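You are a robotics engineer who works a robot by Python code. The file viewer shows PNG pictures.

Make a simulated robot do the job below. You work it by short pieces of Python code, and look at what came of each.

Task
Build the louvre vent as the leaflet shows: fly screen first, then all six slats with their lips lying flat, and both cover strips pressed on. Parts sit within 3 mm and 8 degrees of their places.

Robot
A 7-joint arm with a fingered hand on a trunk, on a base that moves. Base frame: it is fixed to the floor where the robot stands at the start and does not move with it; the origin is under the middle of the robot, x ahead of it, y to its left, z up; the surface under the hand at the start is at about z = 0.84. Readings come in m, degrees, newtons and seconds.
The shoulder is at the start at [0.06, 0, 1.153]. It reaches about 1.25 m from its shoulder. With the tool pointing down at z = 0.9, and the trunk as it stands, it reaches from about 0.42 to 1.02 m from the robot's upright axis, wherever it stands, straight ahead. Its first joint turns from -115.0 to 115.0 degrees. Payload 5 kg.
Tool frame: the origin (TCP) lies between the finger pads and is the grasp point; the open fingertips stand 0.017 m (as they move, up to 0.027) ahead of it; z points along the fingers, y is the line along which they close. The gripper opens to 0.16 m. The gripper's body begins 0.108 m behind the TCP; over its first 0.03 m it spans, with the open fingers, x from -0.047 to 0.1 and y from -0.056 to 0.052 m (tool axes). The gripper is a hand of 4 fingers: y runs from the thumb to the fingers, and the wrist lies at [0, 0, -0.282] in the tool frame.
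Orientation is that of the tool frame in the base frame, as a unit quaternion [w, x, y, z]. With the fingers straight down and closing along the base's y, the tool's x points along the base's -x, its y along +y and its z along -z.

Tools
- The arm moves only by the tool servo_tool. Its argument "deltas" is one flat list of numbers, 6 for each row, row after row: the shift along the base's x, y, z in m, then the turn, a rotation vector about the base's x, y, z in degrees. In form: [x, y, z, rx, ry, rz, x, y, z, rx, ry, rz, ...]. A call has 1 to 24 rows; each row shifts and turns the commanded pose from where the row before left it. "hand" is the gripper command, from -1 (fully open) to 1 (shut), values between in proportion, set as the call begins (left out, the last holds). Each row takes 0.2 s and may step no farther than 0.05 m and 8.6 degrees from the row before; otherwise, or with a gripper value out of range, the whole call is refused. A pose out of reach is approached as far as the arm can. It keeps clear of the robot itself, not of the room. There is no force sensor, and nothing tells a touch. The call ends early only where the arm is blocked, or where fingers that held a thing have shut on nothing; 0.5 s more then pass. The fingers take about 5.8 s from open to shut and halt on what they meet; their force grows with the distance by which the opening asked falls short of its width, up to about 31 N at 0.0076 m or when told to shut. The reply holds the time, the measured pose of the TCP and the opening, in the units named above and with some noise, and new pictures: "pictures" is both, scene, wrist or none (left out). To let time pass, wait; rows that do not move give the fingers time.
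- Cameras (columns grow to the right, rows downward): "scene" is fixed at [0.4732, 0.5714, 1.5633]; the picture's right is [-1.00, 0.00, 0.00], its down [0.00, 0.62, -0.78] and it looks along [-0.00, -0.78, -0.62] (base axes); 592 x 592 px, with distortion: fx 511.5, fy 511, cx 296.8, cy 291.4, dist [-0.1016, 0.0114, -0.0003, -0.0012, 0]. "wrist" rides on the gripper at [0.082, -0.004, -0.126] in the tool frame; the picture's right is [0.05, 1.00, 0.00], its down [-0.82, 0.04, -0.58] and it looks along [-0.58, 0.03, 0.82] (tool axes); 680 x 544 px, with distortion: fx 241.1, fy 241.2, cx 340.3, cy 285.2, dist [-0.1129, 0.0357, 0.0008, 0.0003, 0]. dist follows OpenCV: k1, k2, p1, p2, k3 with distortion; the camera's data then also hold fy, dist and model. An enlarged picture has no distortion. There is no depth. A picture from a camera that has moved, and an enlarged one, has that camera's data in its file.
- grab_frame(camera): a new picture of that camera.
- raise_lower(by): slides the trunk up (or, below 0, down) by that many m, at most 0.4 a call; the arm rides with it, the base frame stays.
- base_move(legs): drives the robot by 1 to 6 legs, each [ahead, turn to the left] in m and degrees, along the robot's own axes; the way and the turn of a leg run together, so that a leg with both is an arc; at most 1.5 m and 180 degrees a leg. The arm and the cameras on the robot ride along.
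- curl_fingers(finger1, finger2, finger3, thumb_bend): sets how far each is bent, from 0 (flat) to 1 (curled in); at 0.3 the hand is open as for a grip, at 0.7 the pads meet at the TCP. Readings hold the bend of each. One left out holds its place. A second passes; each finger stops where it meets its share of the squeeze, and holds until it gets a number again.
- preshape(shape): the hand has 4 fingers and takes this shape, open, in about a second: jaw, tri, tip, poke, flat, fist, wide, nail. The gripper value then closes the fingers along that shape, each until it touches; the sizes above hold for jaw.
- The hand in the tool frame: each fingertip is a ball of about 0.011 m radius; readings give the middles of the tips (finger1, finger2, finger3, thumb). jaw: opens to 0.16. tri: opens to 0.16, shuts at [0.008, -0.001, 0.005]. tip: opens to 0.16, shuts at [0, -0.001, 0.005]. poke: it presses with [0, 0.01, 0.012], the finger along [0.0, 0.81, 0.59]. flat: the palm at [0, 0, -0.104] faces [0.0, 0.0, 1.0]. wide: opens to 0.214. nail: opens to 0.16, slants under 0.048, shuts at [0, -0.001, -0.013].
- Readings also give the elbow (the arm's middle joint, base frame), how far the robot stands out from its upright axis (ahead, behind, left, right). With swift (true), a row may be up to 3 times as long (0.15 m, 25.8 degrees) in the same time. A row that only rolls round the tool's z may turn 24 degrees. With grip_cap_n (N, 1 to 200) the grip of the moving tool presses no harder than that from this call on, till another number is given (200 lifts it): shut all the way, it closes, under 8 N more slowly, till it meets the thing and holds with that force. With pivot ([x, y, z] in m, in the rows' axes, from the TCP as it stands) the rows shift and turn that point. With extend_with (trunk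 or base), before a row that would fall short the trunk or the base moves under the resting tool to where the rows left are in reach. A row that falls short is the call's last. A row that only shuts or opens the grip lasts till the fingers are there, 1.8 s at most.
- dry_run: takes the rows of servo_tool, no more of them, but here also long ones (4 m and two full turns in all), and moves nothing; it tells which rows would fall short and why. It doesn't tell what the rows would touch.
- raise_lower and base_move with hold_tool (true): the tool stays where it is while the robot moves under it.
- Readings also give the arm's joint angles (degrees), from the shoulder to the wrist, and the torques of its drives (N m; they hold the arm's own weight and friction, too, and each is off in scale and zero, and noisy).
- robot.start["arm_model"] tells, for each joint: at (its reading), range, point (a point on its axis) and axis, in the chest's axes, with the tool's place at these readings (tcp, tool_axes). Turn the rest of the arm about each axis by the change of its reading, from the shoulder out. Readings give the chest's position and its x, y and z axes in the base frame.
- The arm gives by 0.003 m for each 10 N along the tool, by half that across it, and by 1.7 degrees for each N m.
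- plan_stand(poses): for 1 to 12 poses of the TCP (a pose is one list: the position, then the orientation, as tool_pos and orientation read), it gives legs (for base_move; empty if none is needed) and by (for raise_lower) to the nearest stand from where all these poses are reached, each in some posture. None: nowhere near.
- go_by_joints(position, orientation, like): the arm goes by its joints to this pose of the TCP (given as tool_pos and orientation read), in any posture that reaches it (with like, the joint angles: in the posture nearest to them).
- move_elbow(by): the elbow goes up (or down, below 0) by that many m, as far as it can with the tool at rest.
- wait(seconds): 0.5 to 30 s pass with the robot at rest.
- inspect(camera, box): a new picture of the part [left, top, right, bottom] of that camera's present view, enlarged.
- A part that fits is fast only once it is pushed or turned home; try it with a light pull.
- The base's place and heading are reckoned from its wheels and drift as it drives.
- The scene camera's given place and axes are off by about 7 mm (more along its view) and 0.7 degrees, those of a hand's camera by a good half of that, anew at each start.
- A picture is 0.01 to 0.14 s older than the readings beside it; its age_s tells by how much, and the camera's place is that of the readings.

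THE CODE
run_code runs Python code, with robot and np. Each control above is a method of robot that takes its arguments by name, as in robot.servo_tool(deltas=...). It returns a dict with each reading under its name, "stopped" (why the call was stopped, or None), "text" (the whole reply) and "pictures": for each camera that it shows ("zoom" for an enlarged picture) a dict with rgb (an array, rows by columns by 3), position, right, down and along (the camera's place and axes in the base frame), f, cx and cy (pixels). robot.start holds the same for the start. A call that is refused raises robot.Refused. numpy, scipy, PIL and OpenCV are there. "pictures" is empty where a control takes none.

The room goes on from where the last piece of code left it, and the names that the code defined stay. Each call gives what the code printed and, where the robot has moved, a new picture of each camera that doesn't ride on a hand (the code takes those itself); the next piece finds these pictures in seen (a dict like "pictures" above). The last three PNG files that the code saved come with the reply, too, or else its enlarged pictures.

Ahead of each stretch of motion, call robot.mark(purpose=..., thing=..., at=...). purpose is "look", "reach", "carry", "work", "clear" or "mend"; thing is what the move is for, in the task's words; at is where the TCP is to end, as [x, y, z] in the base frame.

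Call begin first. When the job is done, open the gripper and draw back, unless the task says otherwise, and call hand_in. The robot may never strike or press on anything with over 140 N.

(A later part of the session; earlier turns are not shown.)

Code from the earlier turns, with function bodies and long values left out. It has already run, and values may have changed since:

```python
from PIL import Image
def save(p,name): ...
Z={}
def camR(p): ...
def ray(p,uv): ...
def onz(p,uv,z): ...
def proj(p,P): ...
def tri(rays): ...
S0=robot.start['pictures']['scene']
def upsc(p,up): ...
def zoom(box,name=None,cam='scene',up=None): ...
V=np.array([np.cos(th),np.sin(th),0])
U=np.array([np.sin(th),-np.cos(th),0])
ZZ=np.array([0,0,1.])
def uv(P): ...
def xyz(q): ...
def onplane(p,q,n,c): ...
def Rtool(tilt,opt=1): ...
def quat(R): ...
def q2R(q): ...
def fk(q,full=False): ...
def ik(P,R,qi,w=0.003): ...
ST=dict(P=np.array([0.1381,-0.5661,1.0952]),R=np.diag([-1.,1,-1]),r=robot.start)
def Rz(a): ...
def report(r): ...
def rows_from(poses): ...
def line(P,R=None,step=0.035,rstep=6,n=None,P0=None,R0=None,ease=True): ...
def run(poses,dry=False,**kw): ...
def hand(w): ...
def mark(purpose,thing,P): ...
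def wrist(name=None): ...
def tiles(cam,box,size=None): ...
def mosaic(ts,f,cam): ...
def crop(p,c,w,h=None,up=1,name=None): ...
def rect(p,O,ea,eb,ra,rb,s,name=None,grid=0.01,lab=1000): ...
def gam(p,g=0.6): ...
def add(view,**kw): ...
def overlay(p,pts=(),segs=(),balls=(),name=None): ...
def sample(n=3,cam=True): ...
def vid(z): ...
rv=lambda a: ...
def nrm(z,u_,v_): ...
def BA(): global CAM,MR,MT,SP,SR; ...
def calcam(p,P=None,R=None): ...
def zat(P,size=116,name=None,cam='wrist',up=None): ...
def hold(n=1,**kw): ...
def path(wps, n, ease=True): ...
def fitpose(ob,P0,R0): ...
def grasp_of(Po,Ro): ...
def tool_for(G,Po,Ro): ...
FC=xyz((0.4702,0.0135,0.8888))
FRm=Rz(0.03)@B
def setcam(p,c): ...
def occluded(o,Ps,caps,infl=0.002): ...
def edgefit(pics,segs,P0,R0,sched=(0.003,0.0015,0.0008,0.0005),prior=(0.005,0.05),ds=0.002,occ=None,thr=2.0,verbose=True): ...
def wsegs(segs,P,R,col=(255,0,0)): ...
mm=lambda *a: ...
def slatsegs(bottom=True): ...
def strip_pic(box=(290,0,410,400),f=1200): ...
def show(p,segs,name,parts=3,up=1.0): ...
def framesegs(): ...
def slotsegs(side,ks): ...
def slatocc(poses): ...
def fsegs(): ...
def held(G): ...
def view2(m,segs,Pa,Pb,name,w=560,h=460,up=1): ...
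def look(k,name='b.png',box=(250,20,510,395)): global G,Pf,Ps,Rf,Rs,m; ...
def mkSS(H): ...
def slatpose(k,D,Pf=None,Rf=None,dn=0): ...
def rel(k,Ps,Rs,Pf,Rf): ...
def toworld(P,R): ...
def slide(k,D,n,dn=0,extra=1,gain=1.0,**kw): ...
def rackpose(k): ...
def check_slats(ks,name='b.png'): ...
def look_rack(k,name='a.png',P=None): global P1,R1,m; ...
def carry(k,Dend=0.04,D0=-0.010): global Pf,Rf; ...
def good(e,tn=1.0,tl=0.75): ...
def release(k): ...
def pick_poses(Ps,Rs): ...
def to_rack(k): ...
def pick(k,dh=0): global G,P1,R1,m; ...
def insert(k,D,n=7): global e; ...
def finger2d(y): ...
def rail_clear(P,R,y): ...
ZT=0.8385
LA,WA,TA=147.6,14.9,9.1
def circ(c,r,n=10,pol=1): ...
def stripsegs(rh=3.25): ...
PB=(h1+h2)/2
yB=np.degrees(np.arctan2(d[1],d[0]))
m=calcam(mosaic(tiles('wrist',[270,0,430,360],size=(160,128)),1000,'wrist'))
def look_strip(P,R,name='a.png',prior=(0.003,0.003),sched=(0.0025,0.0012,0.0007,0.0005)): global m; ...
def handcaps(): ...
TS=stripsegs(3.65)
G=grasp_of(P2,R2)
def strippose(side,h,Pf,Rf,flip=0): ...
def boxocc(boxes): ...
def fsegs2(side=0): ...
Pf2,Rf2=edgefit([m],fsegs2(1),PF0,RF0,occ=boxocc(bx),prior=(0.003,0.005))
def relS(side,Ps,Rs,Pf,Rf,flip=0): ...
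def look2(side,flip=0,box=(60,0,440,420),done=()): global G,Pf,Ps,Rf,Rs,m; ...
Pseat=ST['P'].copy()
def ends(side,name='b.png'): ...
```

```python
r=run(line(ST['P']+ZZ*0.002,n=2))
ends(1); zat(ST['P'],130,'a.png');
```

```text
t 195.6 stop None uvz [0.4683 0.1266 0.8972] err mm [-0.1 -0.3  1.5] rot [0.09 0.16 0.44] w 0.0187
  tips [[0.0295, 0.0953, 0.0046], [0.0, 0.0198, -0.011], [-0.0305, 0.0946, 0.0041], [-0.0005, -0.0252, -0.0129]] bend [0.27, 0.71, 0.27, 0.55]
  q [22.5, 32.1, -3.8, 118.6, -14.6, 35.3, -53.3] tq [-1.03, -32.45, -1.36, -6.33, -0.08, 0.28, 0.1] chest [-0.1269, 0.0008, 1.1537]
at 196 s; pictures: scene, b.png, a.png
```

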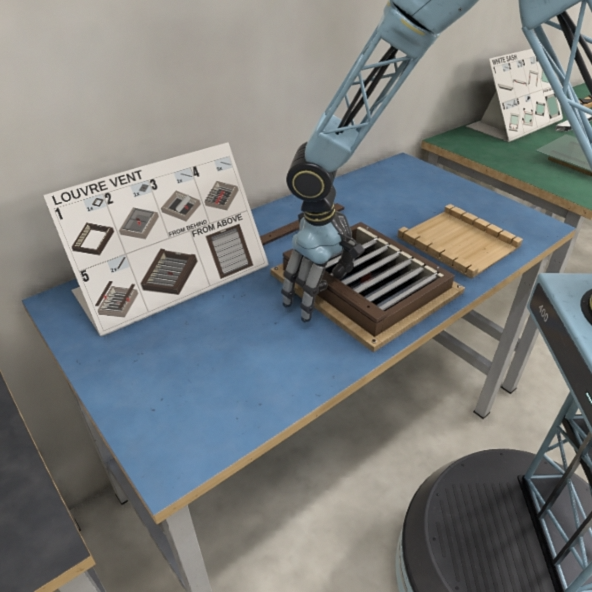

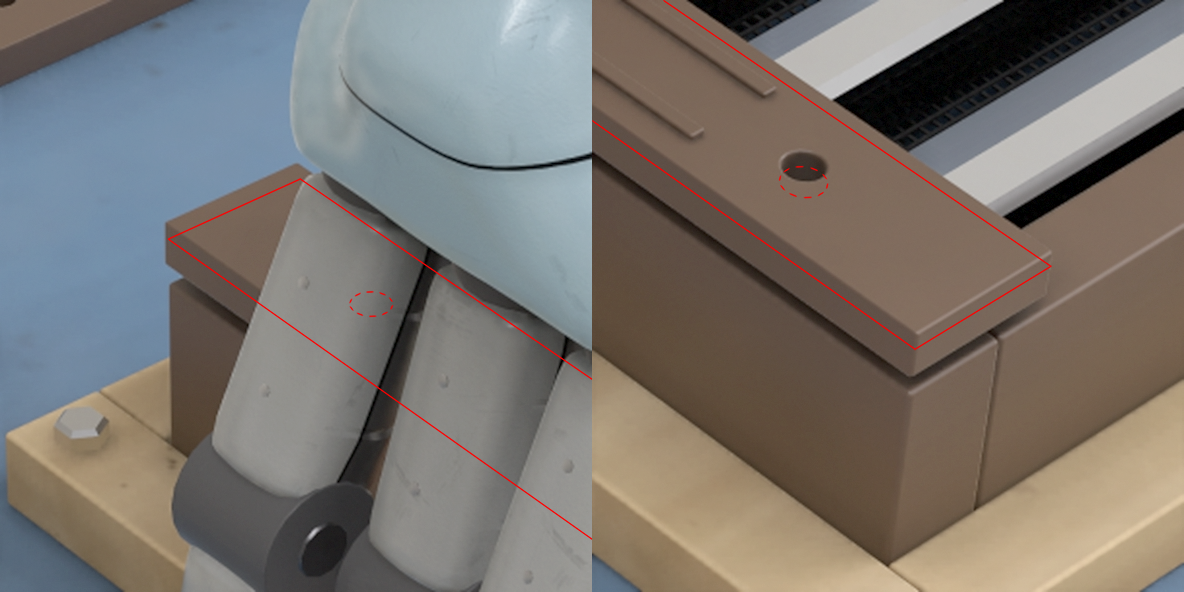

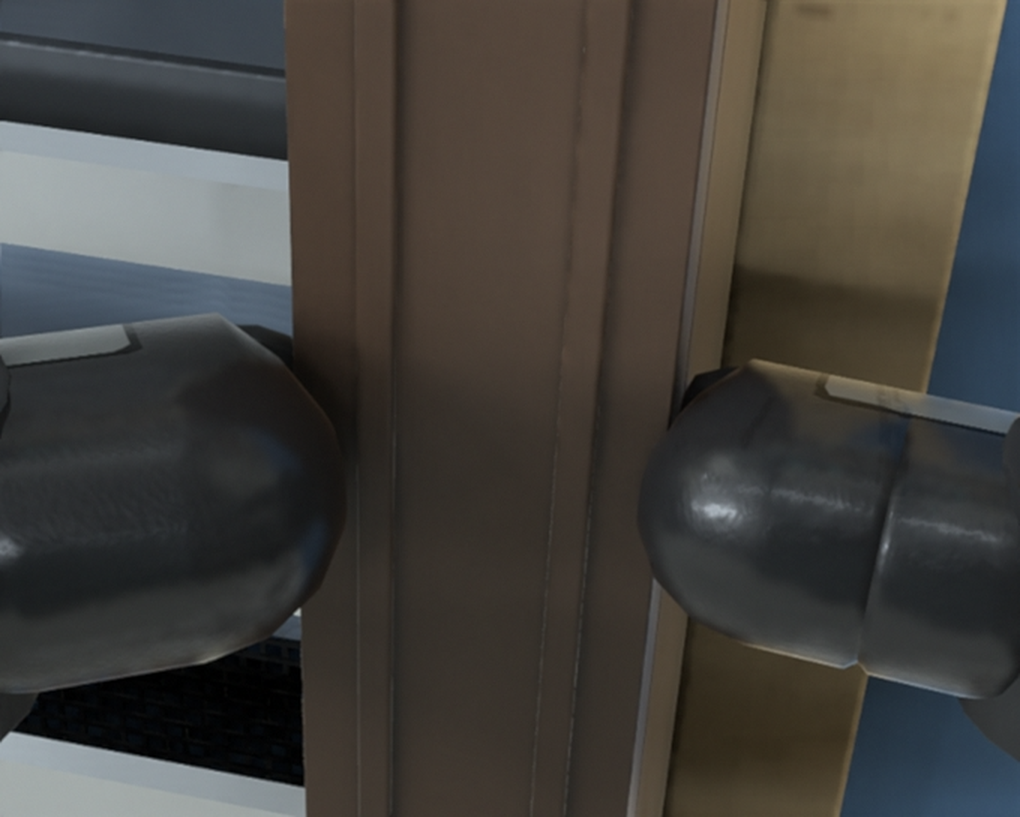

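```python
Pf,Rf=Pf2+ZZ*0.0,Rf2
mark('mend','cover strip 1',Pseat)
P=ST['P'].copy()
run(line(P+ZZ*0.012,n=4))
Ps,Rs=look_strip(*held(G),prior=(0.003,0.03),sched=(0.003,0.0015,0.0008,0.0005)); G=grasp_of(Ps,Rs); print(G[0])
e=look2(1)
```

```text
t 196.7 stop None uvz [0.4697 0.1266 0.9081] err mm [ 1.3 -0.4  0.4] rot [0.19 0.2  0.33] w 0.0186
  tips [[0.0295, 0.0953, 0.0046], [0.0, 0.0198, -0.011], [-0.0305, 0.0946, 0.0041], [0.0, -0.0248, -0.0115]] bend [0.27, 0.71, 0.27, 0.55]
  q [22.6, 31.0, -3.7, 118.5, -14.5, 36.6, -53.5] tq [0.04, -33.11, -1.29, -7.0, -0.11, 0.55, -0.09] chest [-0.1266, 0.0007, 1.1535]
tiles 4 uniq 1 pos sd mm [0. 0. 0.] rot sd [0. 0. 0.]
  fit n 196 inl 157 med 0.09 d mm(uvz) [ 0.83  0.51 -0.59] rot [-0.17  0.73 -0.27]
[-0.0018 -0.0026 -0.0058]
tiles 12 uniq 1 pos sd mm [0. 0. 0.] rot sd [0. 0. 0.]
  fit n 215 inl 171 med 0.081 d mm(uvz) [0.01 0.06 0.27] rot [ 0.02 -0.19  0.04]
  fit n 388 inl 351 med 0.018 d mm(uvz) [0.27 0.36 0.94] rot [-0.1  -0.18 -0.02]
  hole bottoms vs pins (u,v,z): near [ 0.7   1.05 17.35] far [ 0.68 -0.09 14.63] rot [-0.14  0.71 -0.3 ]
at 197 s; pictures: scene, a.png, b.png
```

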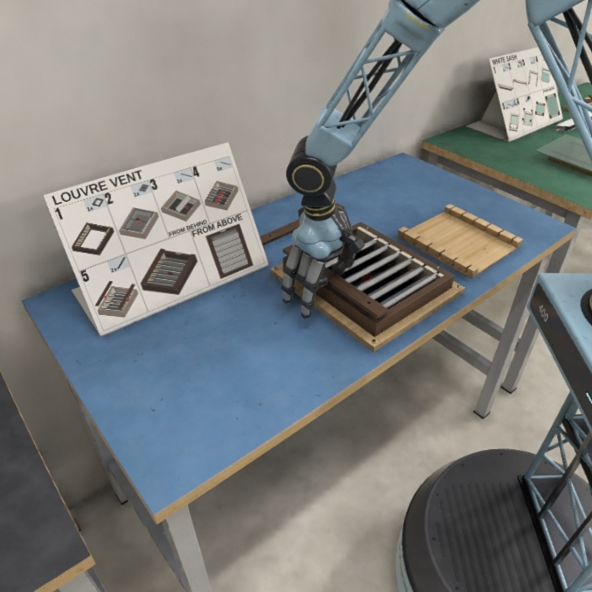

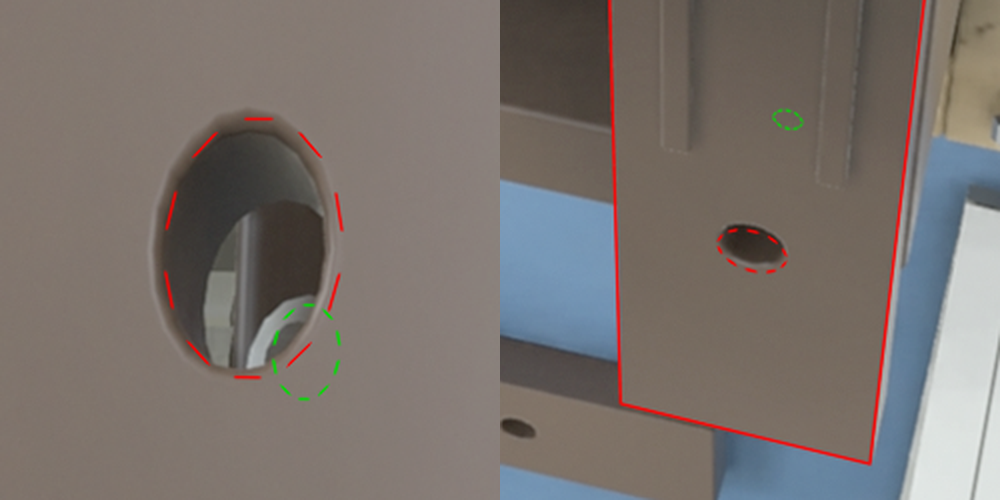

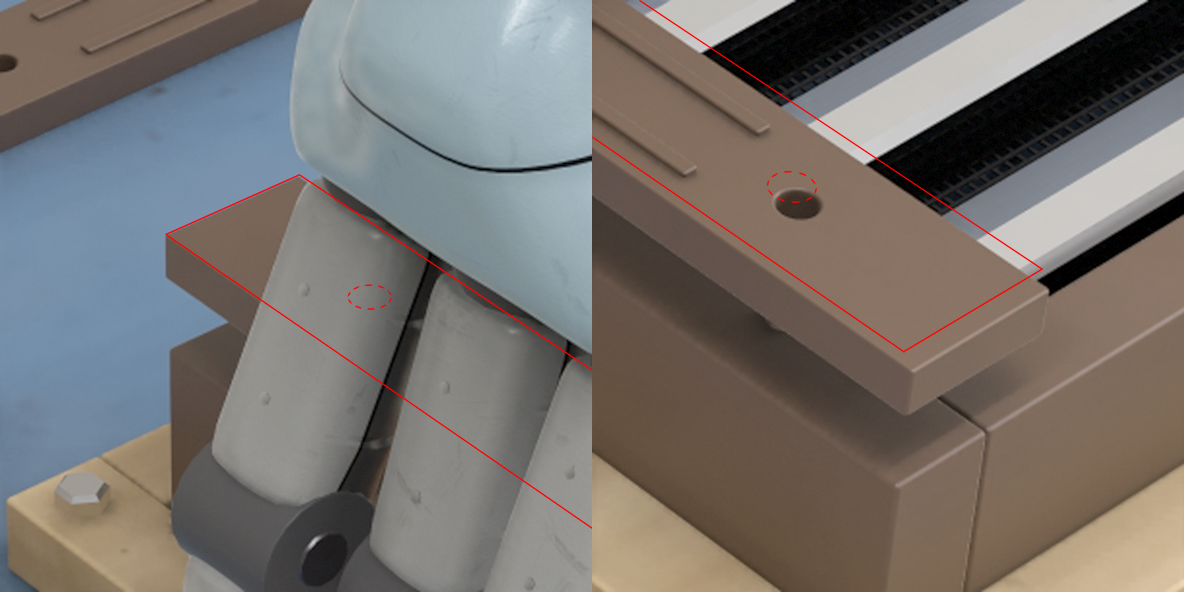

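```python
def tolocal(p):
    Q=Rf@FRm.T; return setcam(p,(Pf+Q@(SP-FC),Q@SR))
def look2(side,flip=0,box=(60,0,440,420),done=(),init=None,sched=(0.002,0.001,0.0006)):
    global m,Ps,Rs,Pf,Rf,G,zs
    m=calcam(mosaic(tiles('wrist',list(box),size=(150,120)),1000,'wrist'))
    Ps,Rs=held(G) if init is None else init
    bx=[(Ps,Rs,mm(-150,-18,-12),mm(150,18,3))]+[(*strippose(s,0,Pf,Rf),mm(-149,-16,-10),mm(149,16,1)) for s in done]
    Pf,Rf=edgefit([m],fsegs2(side),Pf,Rf,occ=boxocc(bx),prior=(0.001,0.003))
    Pw,Rw=toworld(Ps,Rs@Rz(flip))
    zs=[tolocal(zat(Pw+Rw@mm(e*125,0,-10),60,cam='scene',up=0.65)) for e in (1,-1)]
    Ps,Rs=edgefit([m]+zs+zs,TS,Ps,Rs,prior=(0.002,0.01),sched=sched,thr=1.0); G=grasp_of(Ps,Rs)
    out=relS(side,Ps,Rs,Pf,Rf,flip)
    pins=sum([circ(mm(e*110,side*112.9,7.9),0.0016) for e in (-1,1)],[])
    q=dict(m); q['rgb']=overlay(gam(m,.7),segs=wsegs(TS,Ps,Rs)+wsegs(pins,Pf,Rf,(0,220,0)))
    hs=sorted([Ps+Rs@mm(e*110,0,0) for e in (-1,1)],key=lambda P:np.linalg.norm(P-m['position']))
    Image.fromarray(np.hstack([crop(q,proj(m,hs[0]),400,250,up=1.8)['rgb'],crop(q,proj(m,hs[1]),250,250,up=1.8)['rgb']])).save('a.png')
    Image.fromarray(np.hstack([overlay(upsc(gam(z,.7),1.5),segs=wsegs(TS,Ps,Rs)) for z in zs])).save('b.png'); return out
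e=look2(1,init=(Pf+Rf@mm(0.3,113.1,TA+14.2),Rf@rv(np.radians([0,-0.2,-0.1]))))
```

```text
tiles 12 uniq 1 pos sd mm [0. 0. 0.] rot sd [0. 0. 0.]
  fit n 382 inl 346 med 0.017 d mm(uvz) [ 0.  0. -0.] rot [-0.  0. -0.]
  fit n 561 inl 527 med 0.049 d mm(uvz) [-0.27 -0.36 -0.26] rot [-0.09 -0.04  0.15]
  hole bottoms vs pins (u,v,z): near [ 0.07 -0.28 13.48] far [ 0.07 -0.09 14.41] rot [-0.08 -0.24  0.05]
at 197 s; pictures: a.png, b.png
```

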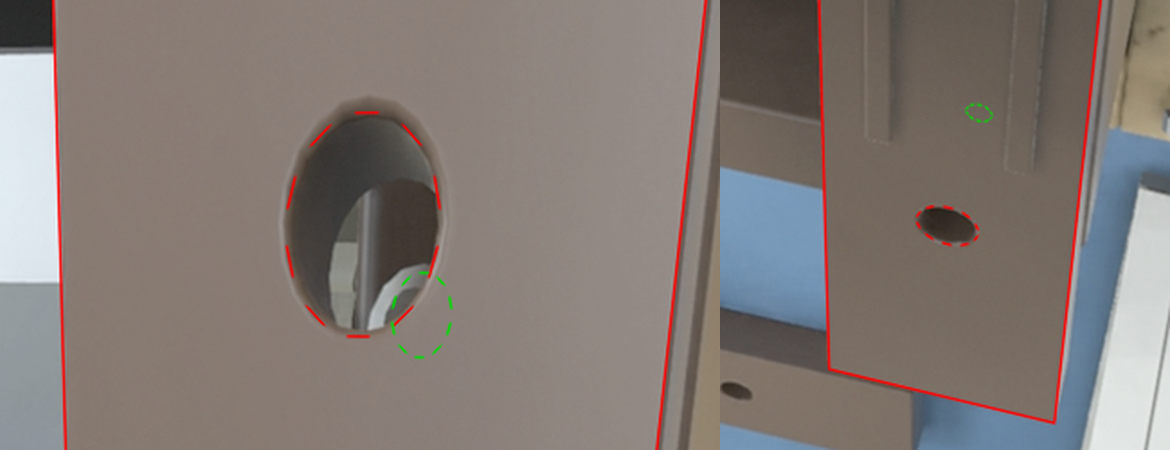

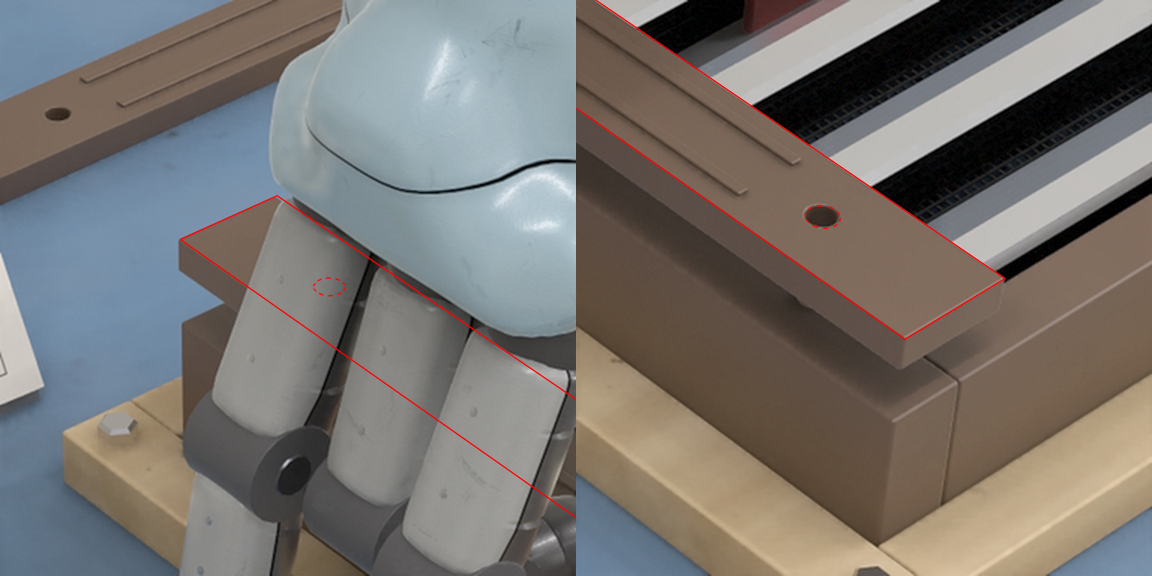

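```python
P=ST['P'].copy(); Pseat=P-ZZ*0.014+V*0.0002
mark('mend','cover strip 1',Pseat)
run(line(Pseat+ZZ*0.003,n=5))
e=look2(1)
if all(abs(x[0])<0.8 and abs(x[1])<0.8 and x[2]<5 for x in e):
    mark('work','cover strip 1',Pseat-ZZ*0.008)
    run(line(Pseat-ZZ*0.008,n=7)+[(Pseat-ZZ*0.008,ST['R'])],grip_cap_n=20)
    ends(1); zat(ST['P'],130,'a.png');
```

```text
t 197.9 stop None uvz [0.4694 0.1264 0.8982] err mm [ 1.  -0.8  1.5] rot [0.04 0.25 0.33] w 0.0186
  tips [[0.0295, 0.0953, 0.0046], [0.0, 0.0198, -0.011], [-0.0305, 0.0946, 0.0041], [0.0, -0.0248, -0.0115]] bend [0.27, 0.71, 0.27, 0.55]
  q [22.5, 32.0, -3.8, 118.6, -14.6, 35.5, -53.3] tq [-0.18, -32.49, -1.98, -6.6, -0.16, 0.25, 0.09] chest [-0.1266, 0.0007, 1.1535]
tiles 12 uniq 1 pos sd mm [0. 0. 0.] rot sd [0. 0. 0.]
  fit n 366 inl 327 med 0.019 d mm(uvz) [-0.28  0.52 -0.72] rot [ 0.   -0.01 -0.  ]
  fit n 561 inl 510 med 0.061 d mm(uvz) [-0.16  0.06  0.23] rot [-0.1   0.04 -0.03]
  hole bottoms vs pins (u,v,z): near [ 0.17 -0.51  3.53] far [ 0.16 -0.43  4.26] rot [-0.19 -0.19  0.02]
t 199.7 stop None uvz [0.469  0.1272 0.8917] err mm [0.6 0.  6. ] rot [-0.01  0.1   0.34] w 0.0197
  tips [[0.0295, 0.0953, 0.0046], [-0.0002, 0.0206, -0.0127], [-0.0305, 0.0946, 0.0041], [-0.0001, -0.0261, -0.0134]] bend [0.27, 0.71, 0.27, 0.54]
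  q [22.3, 32.7, -4.0, 118.5, -14.8, 34.9, -53.0] tq [-0.89, -24.7, -0.38, -4.24, 0.26, -1.13, 0.13] chest [-0.1261, 0.0011, 1.1524]
at 200 s; pictures: scene, b.png, a.png
```

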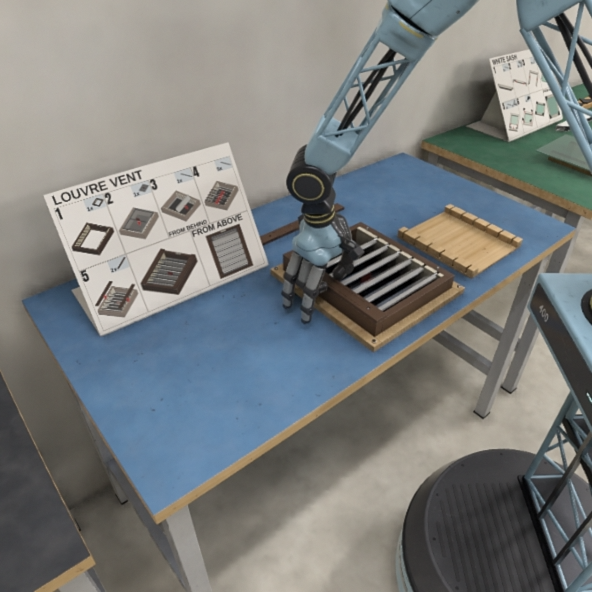

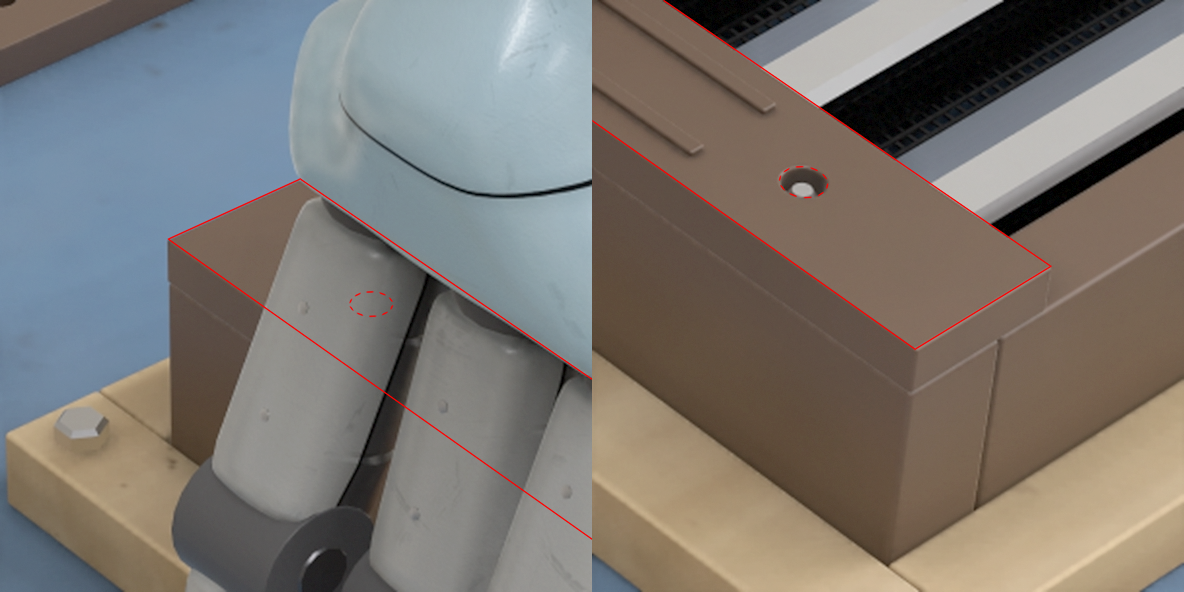

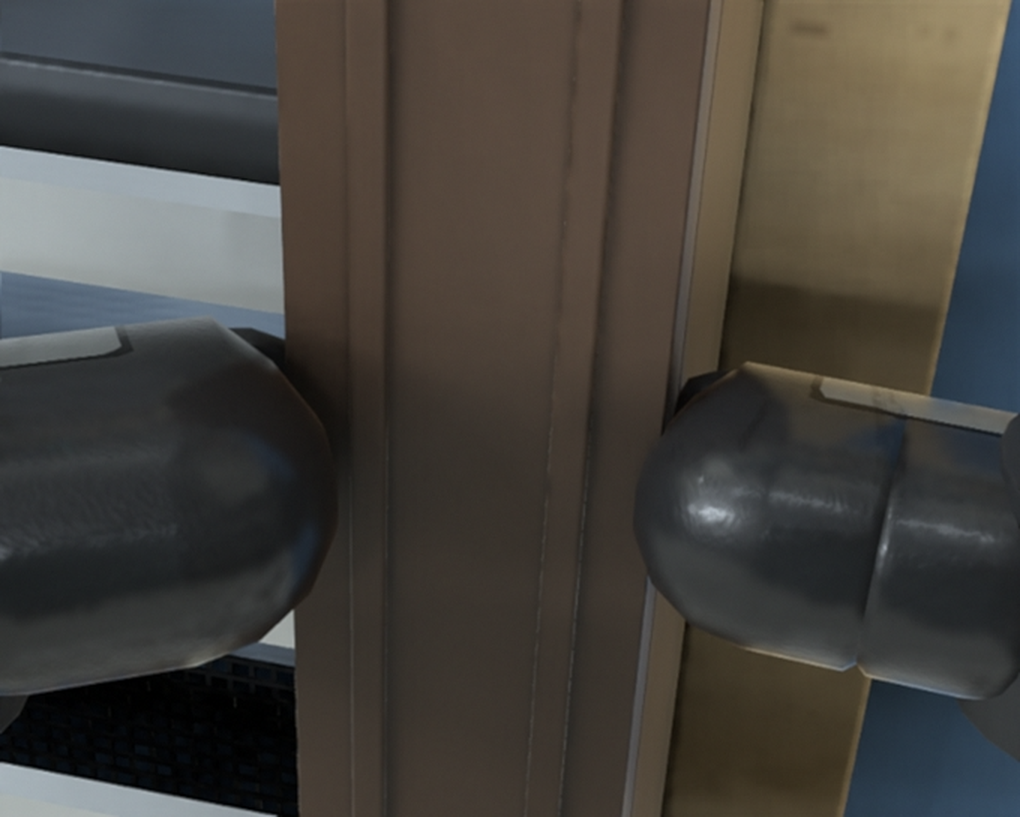

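```python
P=ST['P']-ZZ*0.005
mark('work','cover strip 1',P)
run(line(P,n=4)+[(P,ST['R'])]*2)
zat(ST['P'],130,'c.png')
def holes(name):
    Pw,Rw=strippose(1 if uv(ST['P'])[1]>0 else -1,0,FC,FRm); Pm=np.array(ST['r']['tool_pos'])
    ims=[zat(Pw+Rw@mm(e*110,0,0)+ST['P']-Pm,40,up=0.7)['rgb'][:380] for e in (-1,1)]
    Image.fromarray(np.hstack(ims)).save(name)
holes('a.png'); ends(1)
```

```text
t 201.0 stop None uvz [0.469  0.1275 0.8916] err mm [ 0.6  0.3 10.9] rot [-0.12  0.04  0.2 ] w 0.0214
  tips [[0.0295, 0.0953, 0.0046], [0.0001, 0.0192, -0.0116], [-0.0305, 0.0946, 0.0041], [-0.0004, -0.0266, -0.0133]] bend [0.27, 0.71, 0.27, 0.53]
  q [22.1, 32.9, -4.1, 118.4, -15.0, 34.9, -52.7] tq [-1.15, -20.17, 0.17, -2.91, 0.39, -1.76, 0.09] chest [-0.1265, 0.0014, 1.1524]
at 201 s; pictures: scene, c.png, a.png, b.png
```

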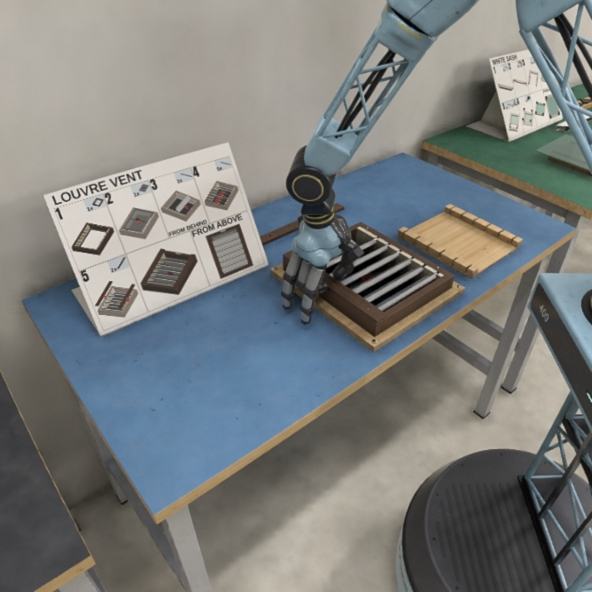

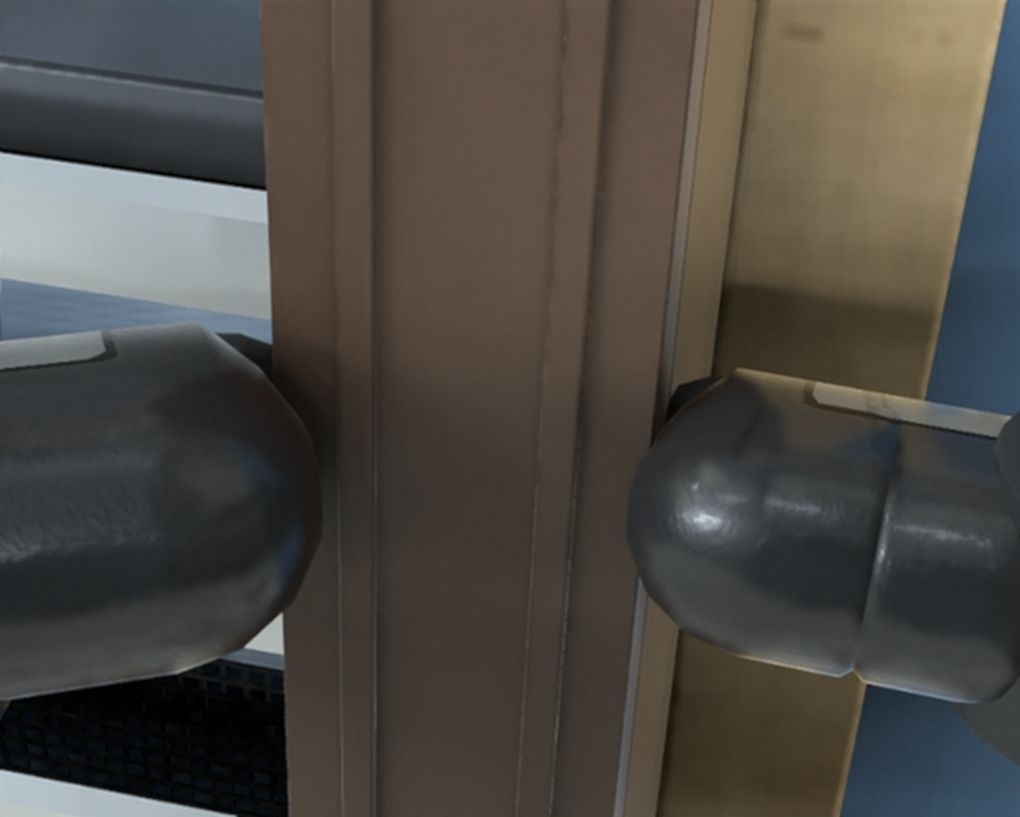

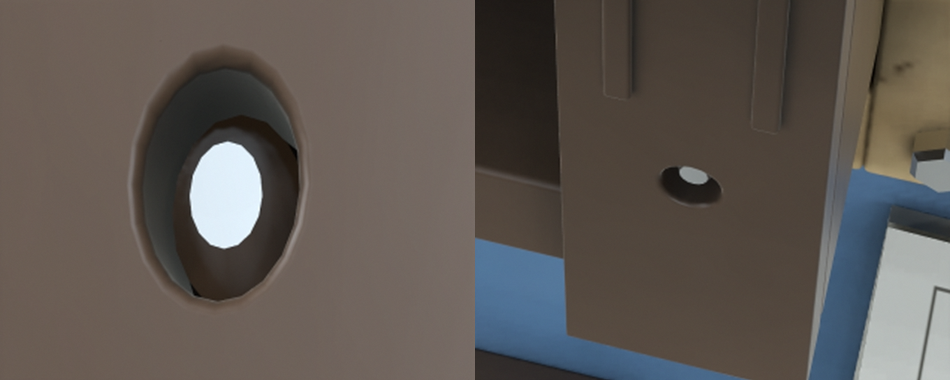

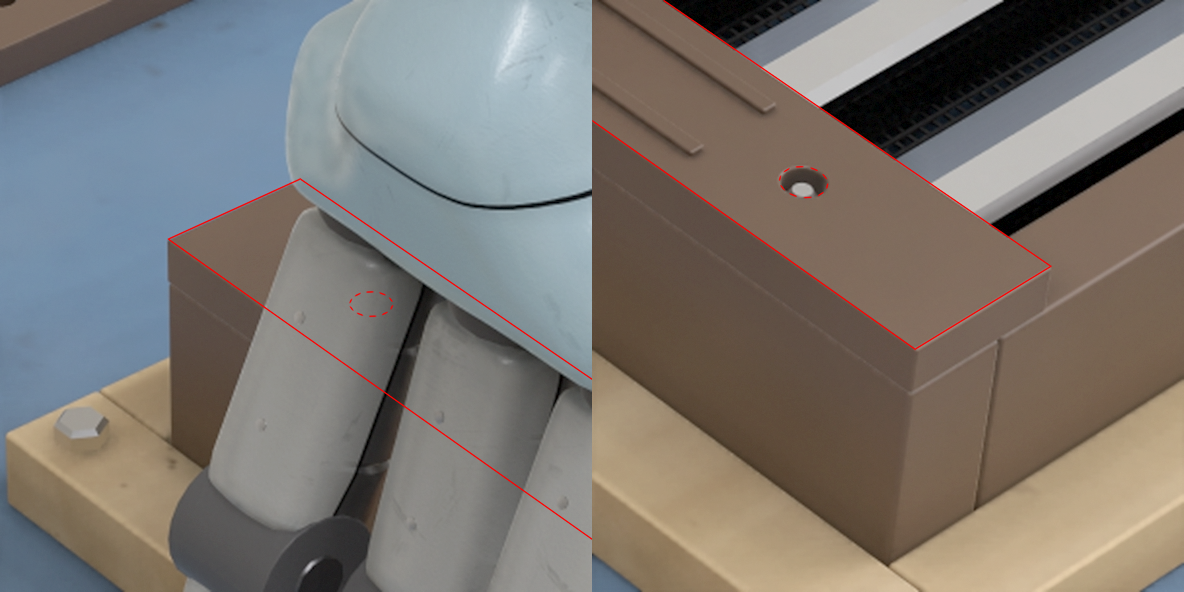

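```python
P=ST['P'].copy(); P[2]=0.8937
mark('work','cover strip 1',P)
run(line(P,n=6))
holes('a.png'); ends(1)
```

```text
t 202.5 stop None uvz [0.4681 0.1276 0.8929] err mm [-0.3  0.4 -0.8] rot [-0.02  0.11  0.45] w 0.0169
  tips [[0.0295, 0.0953, 0.0046], [-0.0001, 0.0199, -0.0111], [-0.0305, 0.0946, 0.0041], [0.0, -0.0248, -0.0122]] bend [0.27, 0.71, 0.27, 0.55]
  q [22.5, 32.4, -3.8, 118.7, -14.7, 35.0, -53.1] tq [0.36, -34.48, -1.59, -5.56, -0.25, 1.14, -0.06] chest [-0.1278, 0.0015, 1.1541]
at 202 s; pictures: scene, a.png, b.png
```

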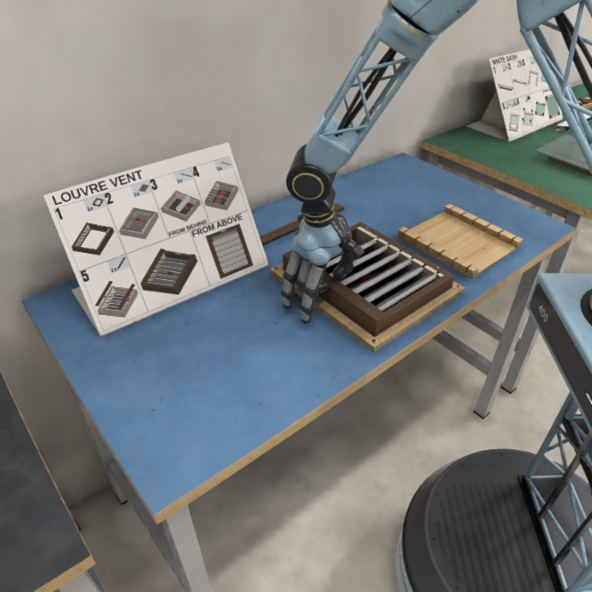

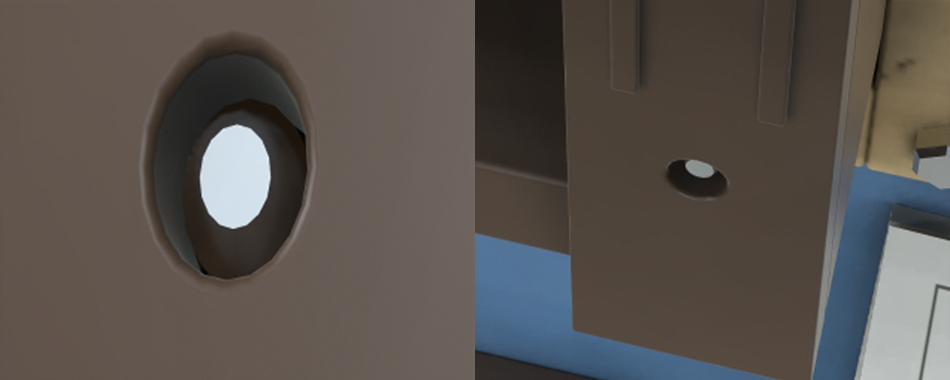

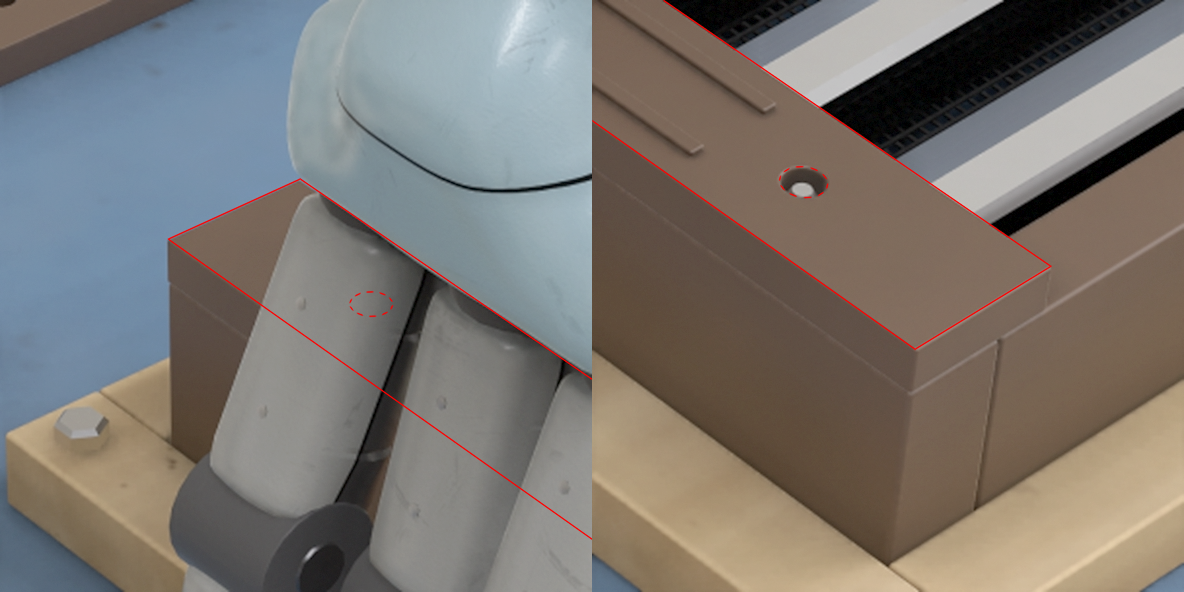

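```python
P,R=ST['P']-ZZ*0.0015,ST['R']
mark('clear','cover strip 1',P+ZZ*0.022)
run([(P,R)])
hold(1,hand=hand(0.040))
run(line(P+ZZ*0.022,R,n=3))
Pf=Pf*[1,1,0]+ZZ*0.8885
yawF=np.degrees(np.arctan2(Rf[:,0]@V,Rf[:,0]@U)); Rp=Rz(yawF-90)@Rtool(0)
def pinpos(side,e,h,R): return Pf*[1,1,0]+(Rf@mm(e*110,side*112.9,0))*[1,1,0]+ZZ*(0.8975+h)+R[:,1]*0.001
mark('reach','cover strip 1',pinpos(1,-1,0,Rp))
T=(pinpos(1,-1,0.008,Rp),Rp)
run(line(*T,n=8)+[T],hand=hand(0.006))
zat(ST['P'],160,'a.png'); zat(ST['P'],70,'b.png',cam='scene');
```

```text
t 202.7 stop None uvz [0.4682 0.1275 0.8929] err mm [-0.2  0.4  0.7] rot [-0.01  0.1   0.34] w 0.0167
  tips [[0.0295, 0.0953, 0.0046], [-0.0001, 0.0199, -0.0111], [-0.0305, 0.0946, 0.0041], [0.0, -0.0248, -0.0122]] bend [0.27, 0.71, 0.27, 0.55]
  q [22.6, 32.4, -3.8, 118.6, -14.7, 35.0, -53.2] tq [-0.79, -32.48, -2.23, -6.6, -0.19, 0.62, 0.04] chest [-0.1281, 0.0016, 1.1543]
t 204.6 stop None uvz [0.4689 0.1269 0.8934] err mm [ 0.4 -0.2  1.2] rot [-0.16  0.16  0.34] w 0.0396
  tips [[0.0302, 0.1237, -0.0143], [0.0001, 0.0305, -0.0122], [-0.0304, 0.1249, -0.0152], [-0.0003, -0.0336, -0.0144]] bend [0.03, 0.64, 0.01, 0.5]
  q [22.5, 32.6, -3.9, 118.6, -14.8, 35.0, -53.1] tq [-0.44, -32.25, -1.31, -6.95, -0.15, 0.44, -0.09] chest [-0.1282, 0.0017, 1.1543]
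t 205.6 stop None uvz [0.4691 0.1262 0.9158] err mm [ 0.7 -1.   1.6] rot [-0.01  0.1   0.34] w 0.0398
  tips [[0.0297, 0.1237, -0.0157], [0.0001, 0.0305, -0.0122], [-0.0304, 0.1249, -0.0152], [-0.0003, -0.0336, -0.0144]] bend [0.02, 0.64, 0.01, 0.5]
  q [22.7, 30.3, -3.5, 118.4, -14.4, 37.3, -53.7] tq [-0.31, -30.22, -1.13, -6.04, -0.13, 0.19, -0.06] chest [-0.1268, 0.0014, 1.1525]
t 207.9 stop None uvz [0.3596 0.1263 0.9053] err mm [ 0.4 -1.1 -0.2] rot [-0.15  0.06  0.31] w 0.0058
  tips [[0.0304, 0.1252, -0.015], [0.0011, 0.0137, -0.0129], [-0.0297, 0.1216, -0.0129], [-0.0006, -0.0167, -0.0147]] bend [0.01, 0.73, 0.02, 0.6]
  q [30.9, 22.3, 5.1, 135.8, -5.2, 22.1, -61.0] tq [0.49, -24.65, 0.76, -6.27, 0.06, 0.07, -0.07] chest [-0.1268, 0.0013, 1.1525]
at 208 s; pictures: scene, a.png, b.png
```

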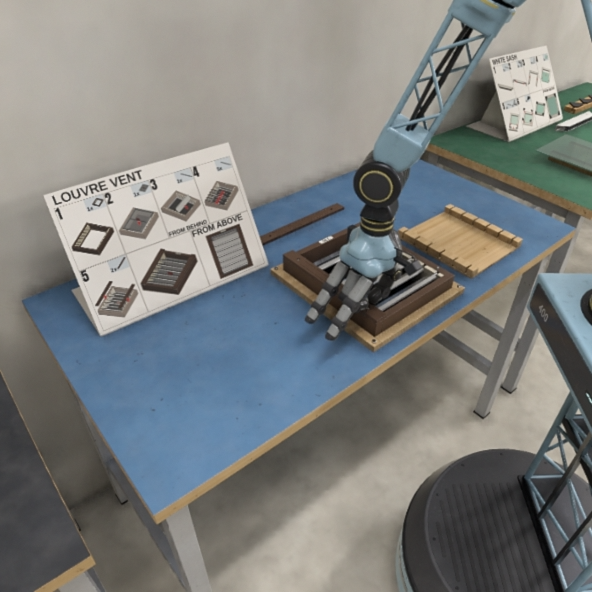

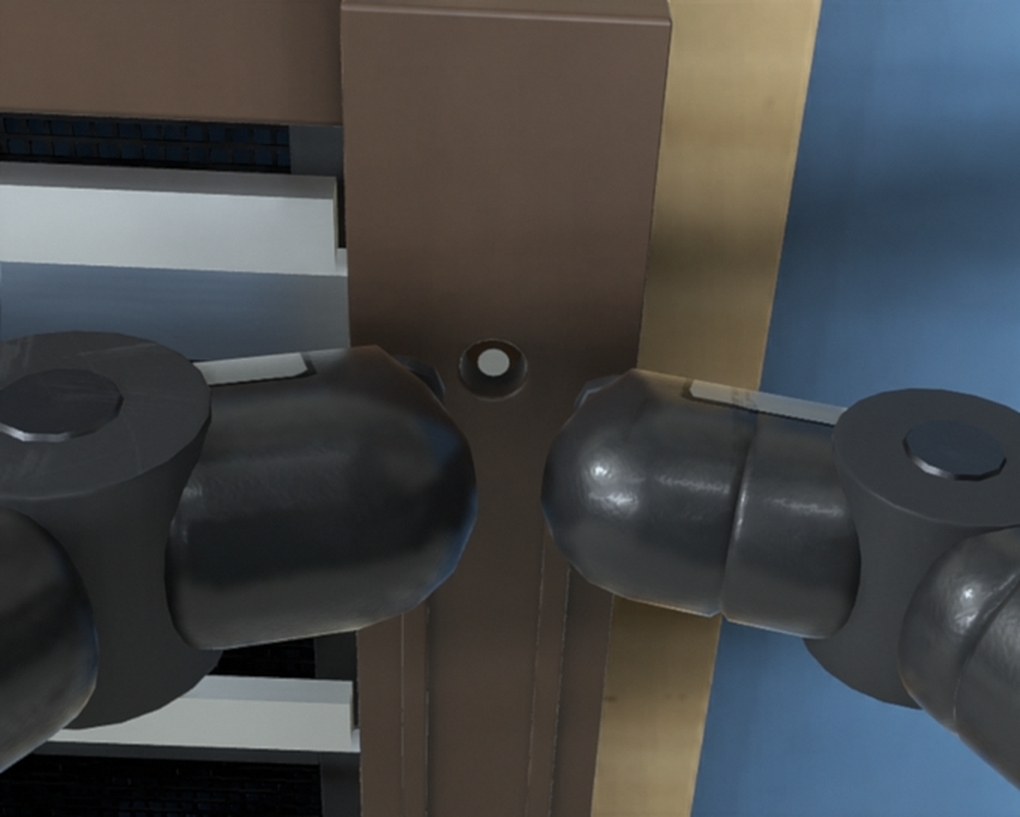

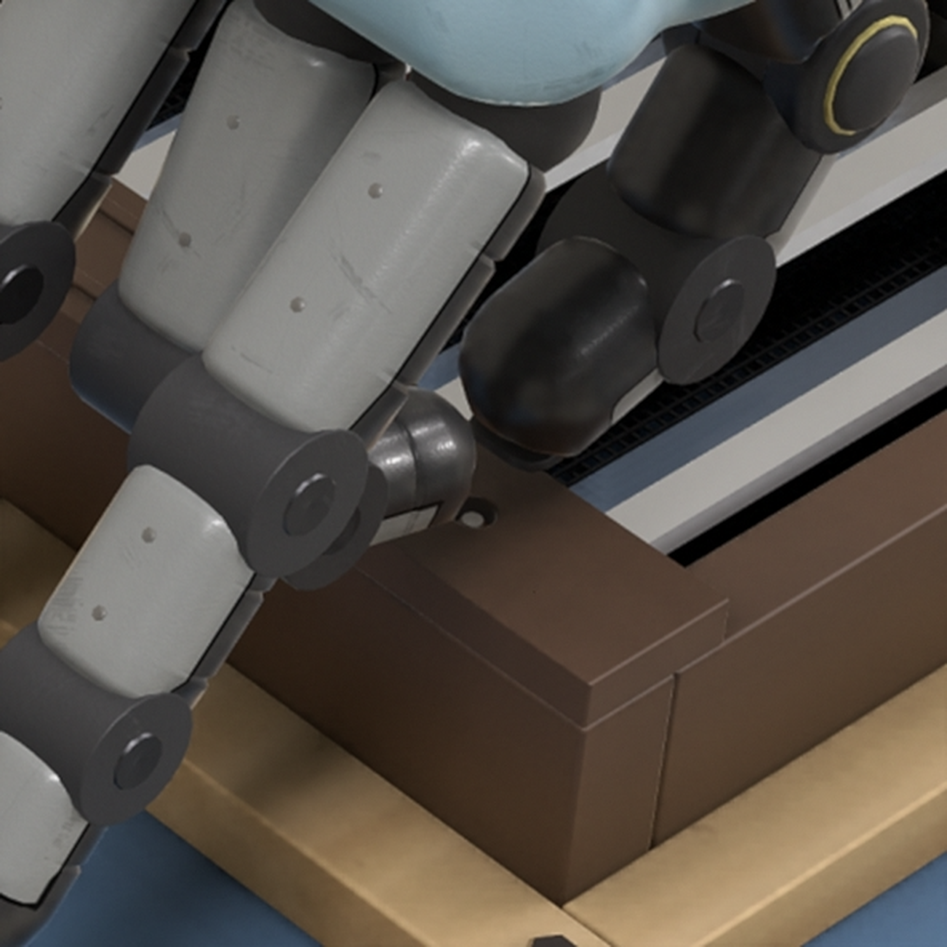

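```python
off=-V*0.001
def press(side,e,R,name,depth=0.011):
    P=pinpos(side,e,-depth,R)+off
    mark('work',name,P)
    run(line(P,R,n=6)+[(P,R)])
press(1,-1,Rp,'cover strip 1'); zat(ST['P']+ZZ*0.01,70,'a.png',cam='scene',up=1)
mark('reach','cover strip 1',pinpos(1,1,0,Rp))
A=pinpos(1,-1,0.006,Rp)+off; Bq=pinpos(1,1,0.008,Rp)+off
ps=line(A,Rp,n=3); ps+=[(p+ZZ*0.008*np.sin(np.pi*(i+1)/9)**.5 if i<8 else p,r) for i,(p,r) in enumerate(line(Bq,Rp,P0=A,R0=Rp,n=9))]
run(ps)
zat(ST['P'],160,'c.png',up=1)
```

```text
t 209.8 stop None uvz [0.3603 0.1231 0.8926] err mm [ 1.1 -3.4  6.1] rot [-0.3   0.11  0.06] w 0.005
  tips [[0.0292, 0.1121, -0.0054], [0.0007, 0.006, -0.0168], [-0.0301, 0.1064, -0.0012], [-0.0009, -0.0118, -0.0192]] bend [0.12, 0.77, 0.15, 0.91]
  q [30.6, 24.0, 4.4, 136.0, -5.8, 20.4, -60.6] tq [-3.72, -19.97, 4.35, -3.61, 0.59, -0.96, 0.15] chest [-0.1285, 0.0018, 1.1531]
t 212.7 stop None uvz [0.5798 0.1251 0.9053] err mm [ 0.6  0.  -0.2] rot [-0.1   0.21  0.06] w 0.0062
  tips [[0.03, 0.1252, -0.0142], [-0.0005, 0.0134, -0.0117], [-0.0308, 0.1219, -0.0127], [0.0004, -0.0154, -0.0139]] bend [0.01, 0.73, 0.02, 0.86]
  q [38.7, 36.9, 5.6, 105.7, -5.5, 37.8, -69.6] tq [-0.89, -36.68, 0.67, -7.85, 0.01, 0.08, 0.13] chest [-0.1272, 0.0015, 1.1529]
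at 213 s; pictures: scene, a.png, c.png
```

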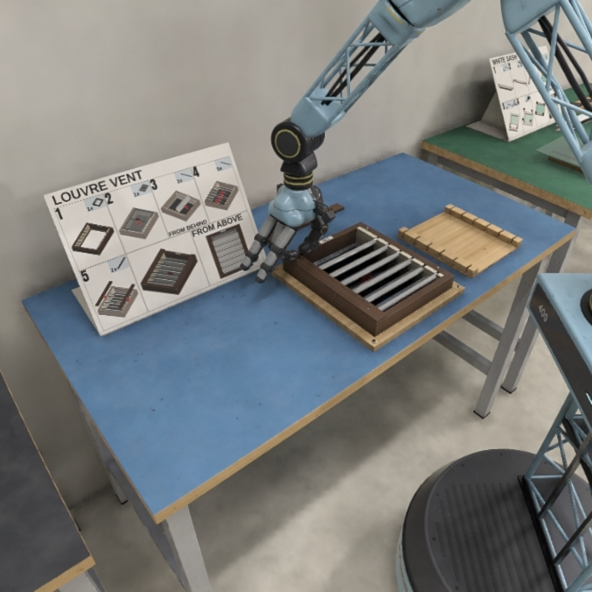

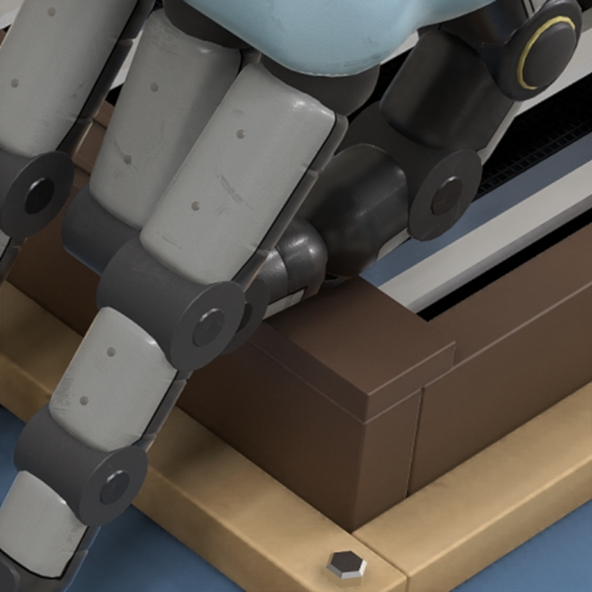

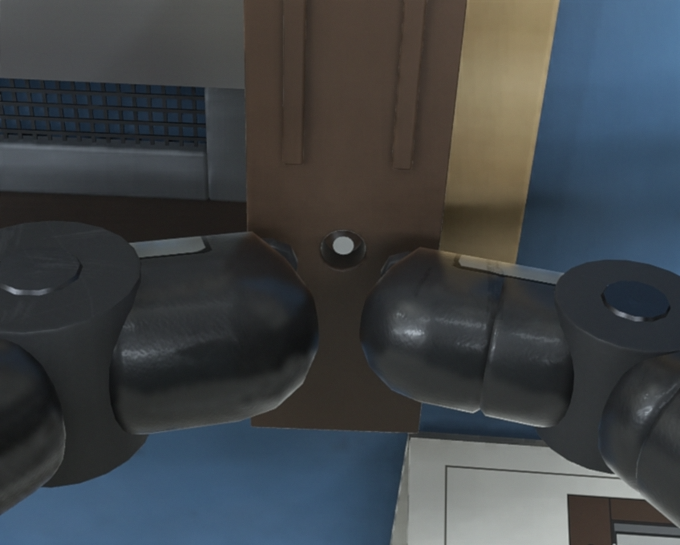

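```python
press(1,1,Rp,'cover strip 1',depth=0.014)
RgB=Rz(yB-90-180-0.3)@Rtool(0); print(uv(RgB[:,0]),uv(RgB[:,1]))
PqB=PB*[1,1,0]+ZZ*0.895+xyz(mm(-0.5,-1.5,0))
P=ST['P']; up=P*[1,1,0]+ZZ*0.915; mid=(P+PqB)/2; mid[2]=0.93
ps=line(up,n=4)+path([],1) if False else None
ps=line(up,n=4)
for i,(p,r) in enumerate(line(PqB,RgB,P0=up,R0=ST['R'],n=16)):
    s=(i+1)/16; p=p.copy(); p[2]=np.interp(s,[0,0.2,0.7,1],[0.915,0.93,0.93,0.895]); ps.append((p,r))
print(np.linalg.norm(rows_from(ps)[:,3:],axis=1).max())
for p,r in ps[3::2]: print(uv(p),[uv(p+r@np.array(t)) for t in [(-0.04,0.135,0),(0.04,0.135,0),(0.1,0,-0.13)]])
run(ps,dry=True);
z=zoom([225,130,285,280]); z=calcam(z)
print('leaflet corners',uv(onz(calcam(S0),(269,266),ZT)))
print(uv(onz(setcam(Z['1e'],CAM['1']),(12,520),ZT)),uv(onz(setcam(Z['1e'],CAM['1']),(622,566),ZT)))
```

```text
t 214.5 stop None uvz [0.5797 0.1235 0.8954] err mm [ 0.4 -1.5 11.9] rot [-0.01 -0.26  0.21] w 0.0089
  tips [[0.03, 0.1252, -0.0142], [0.0002, 0.0128, -0.0131], [-0.0308, 0.1219, -0.0127], [0.0004, -0.0166, -0.015]] bend [0.01, 0.73, 0.02, 0.86]
  q [38.6, 37.8, 5.4, 105.9, -5.7, 36.5, -69.3] tq [-0.45, -20.98, 0.49, -2.16, 0.1, -1.02, 0.0] chest [-0.128, 0.0012, 1.1525]
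[-0.0124  0.9999  0.    ] [0.9999 0.0124 0.    ]
7.198397396279472
[0.5792 0.125  0.915 ] [array([0.6201, 0.2598, 0.915 ]), array([0.5401, 0.2603, 0.915 ]), array([0.4792, 0.1257, 1.045 ])]
[0.5932 0.1124 0.9244] [array([0.6496, 0.2414, 0.9244]), array([0.5703, 0.2513, 0.9244]), array([0.494 , 0.1248, 1.0544])]
[0.6151 0.0928 0.93  ] [array([0.694 , 0.2094, 0.93  ]), array([0.6178, 0.2335, 0.93  ]), array([0.5198, 0.123 , 1.06  ])]
[0.6421 0.0685 0.93  ] [array([0.7452, 0.1643, 0.93  ]), array([0.6764, 0.205 , 0.93  ]), array([0.556 , 0.1193, 1.06  ])]
[0.6718 0.0418 0.93  ] [array([0.7953, 0.1093, 0.93  ]), array([0.7386, 0.1657, 0.93  ]), array([0.6008, 0.1123, 1.06  ])]
[0.7014 0.0151 0.93  ] [array([0.8378, 0.0502, 0.93  ]), array([0.7966, 0.1188, 0.93  ]), array([0.65  , 0.1009, 1.06  ])]
[ 0.7284 -0.0092  0.9242] [array([ 0.8692, -0.0057,  0.9242]), array([0.8446, 0.0705, 0.9242]), array([0.6976, 0.086 , 1.0542])]
[ 0.7503 -0.0288  0.9096] [array([ 0.8893, -0.051 ,  0.9096]), array([0.8789, 0.0283, 0.9096]), array([0.7373, 0.0703, 1.0396])]
[ 0.7643 -0.0414  0.895 ] [array([ 0.8998, -0.0798,  0.895 ]), array([0.8988, 0.0002, 0.895 ]), array([0.7631, 0.0586, 1.025 ])]
every row is in reach
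fingertips at the last pose, as now bent (base frame): [[0.561, -0.69, 0.91], [0.465, -0.625, 0.909], [0.513, -0.727, 0.908], [0.446, -0.603, 0.911]]
leaflet corners [0.6673 0.1455 0.8385]
[0.8634 0.1402 0.8385] [0.6709 0.1479 0.8385]
at 214 s; pictures: scene, 941_zoom.png
```

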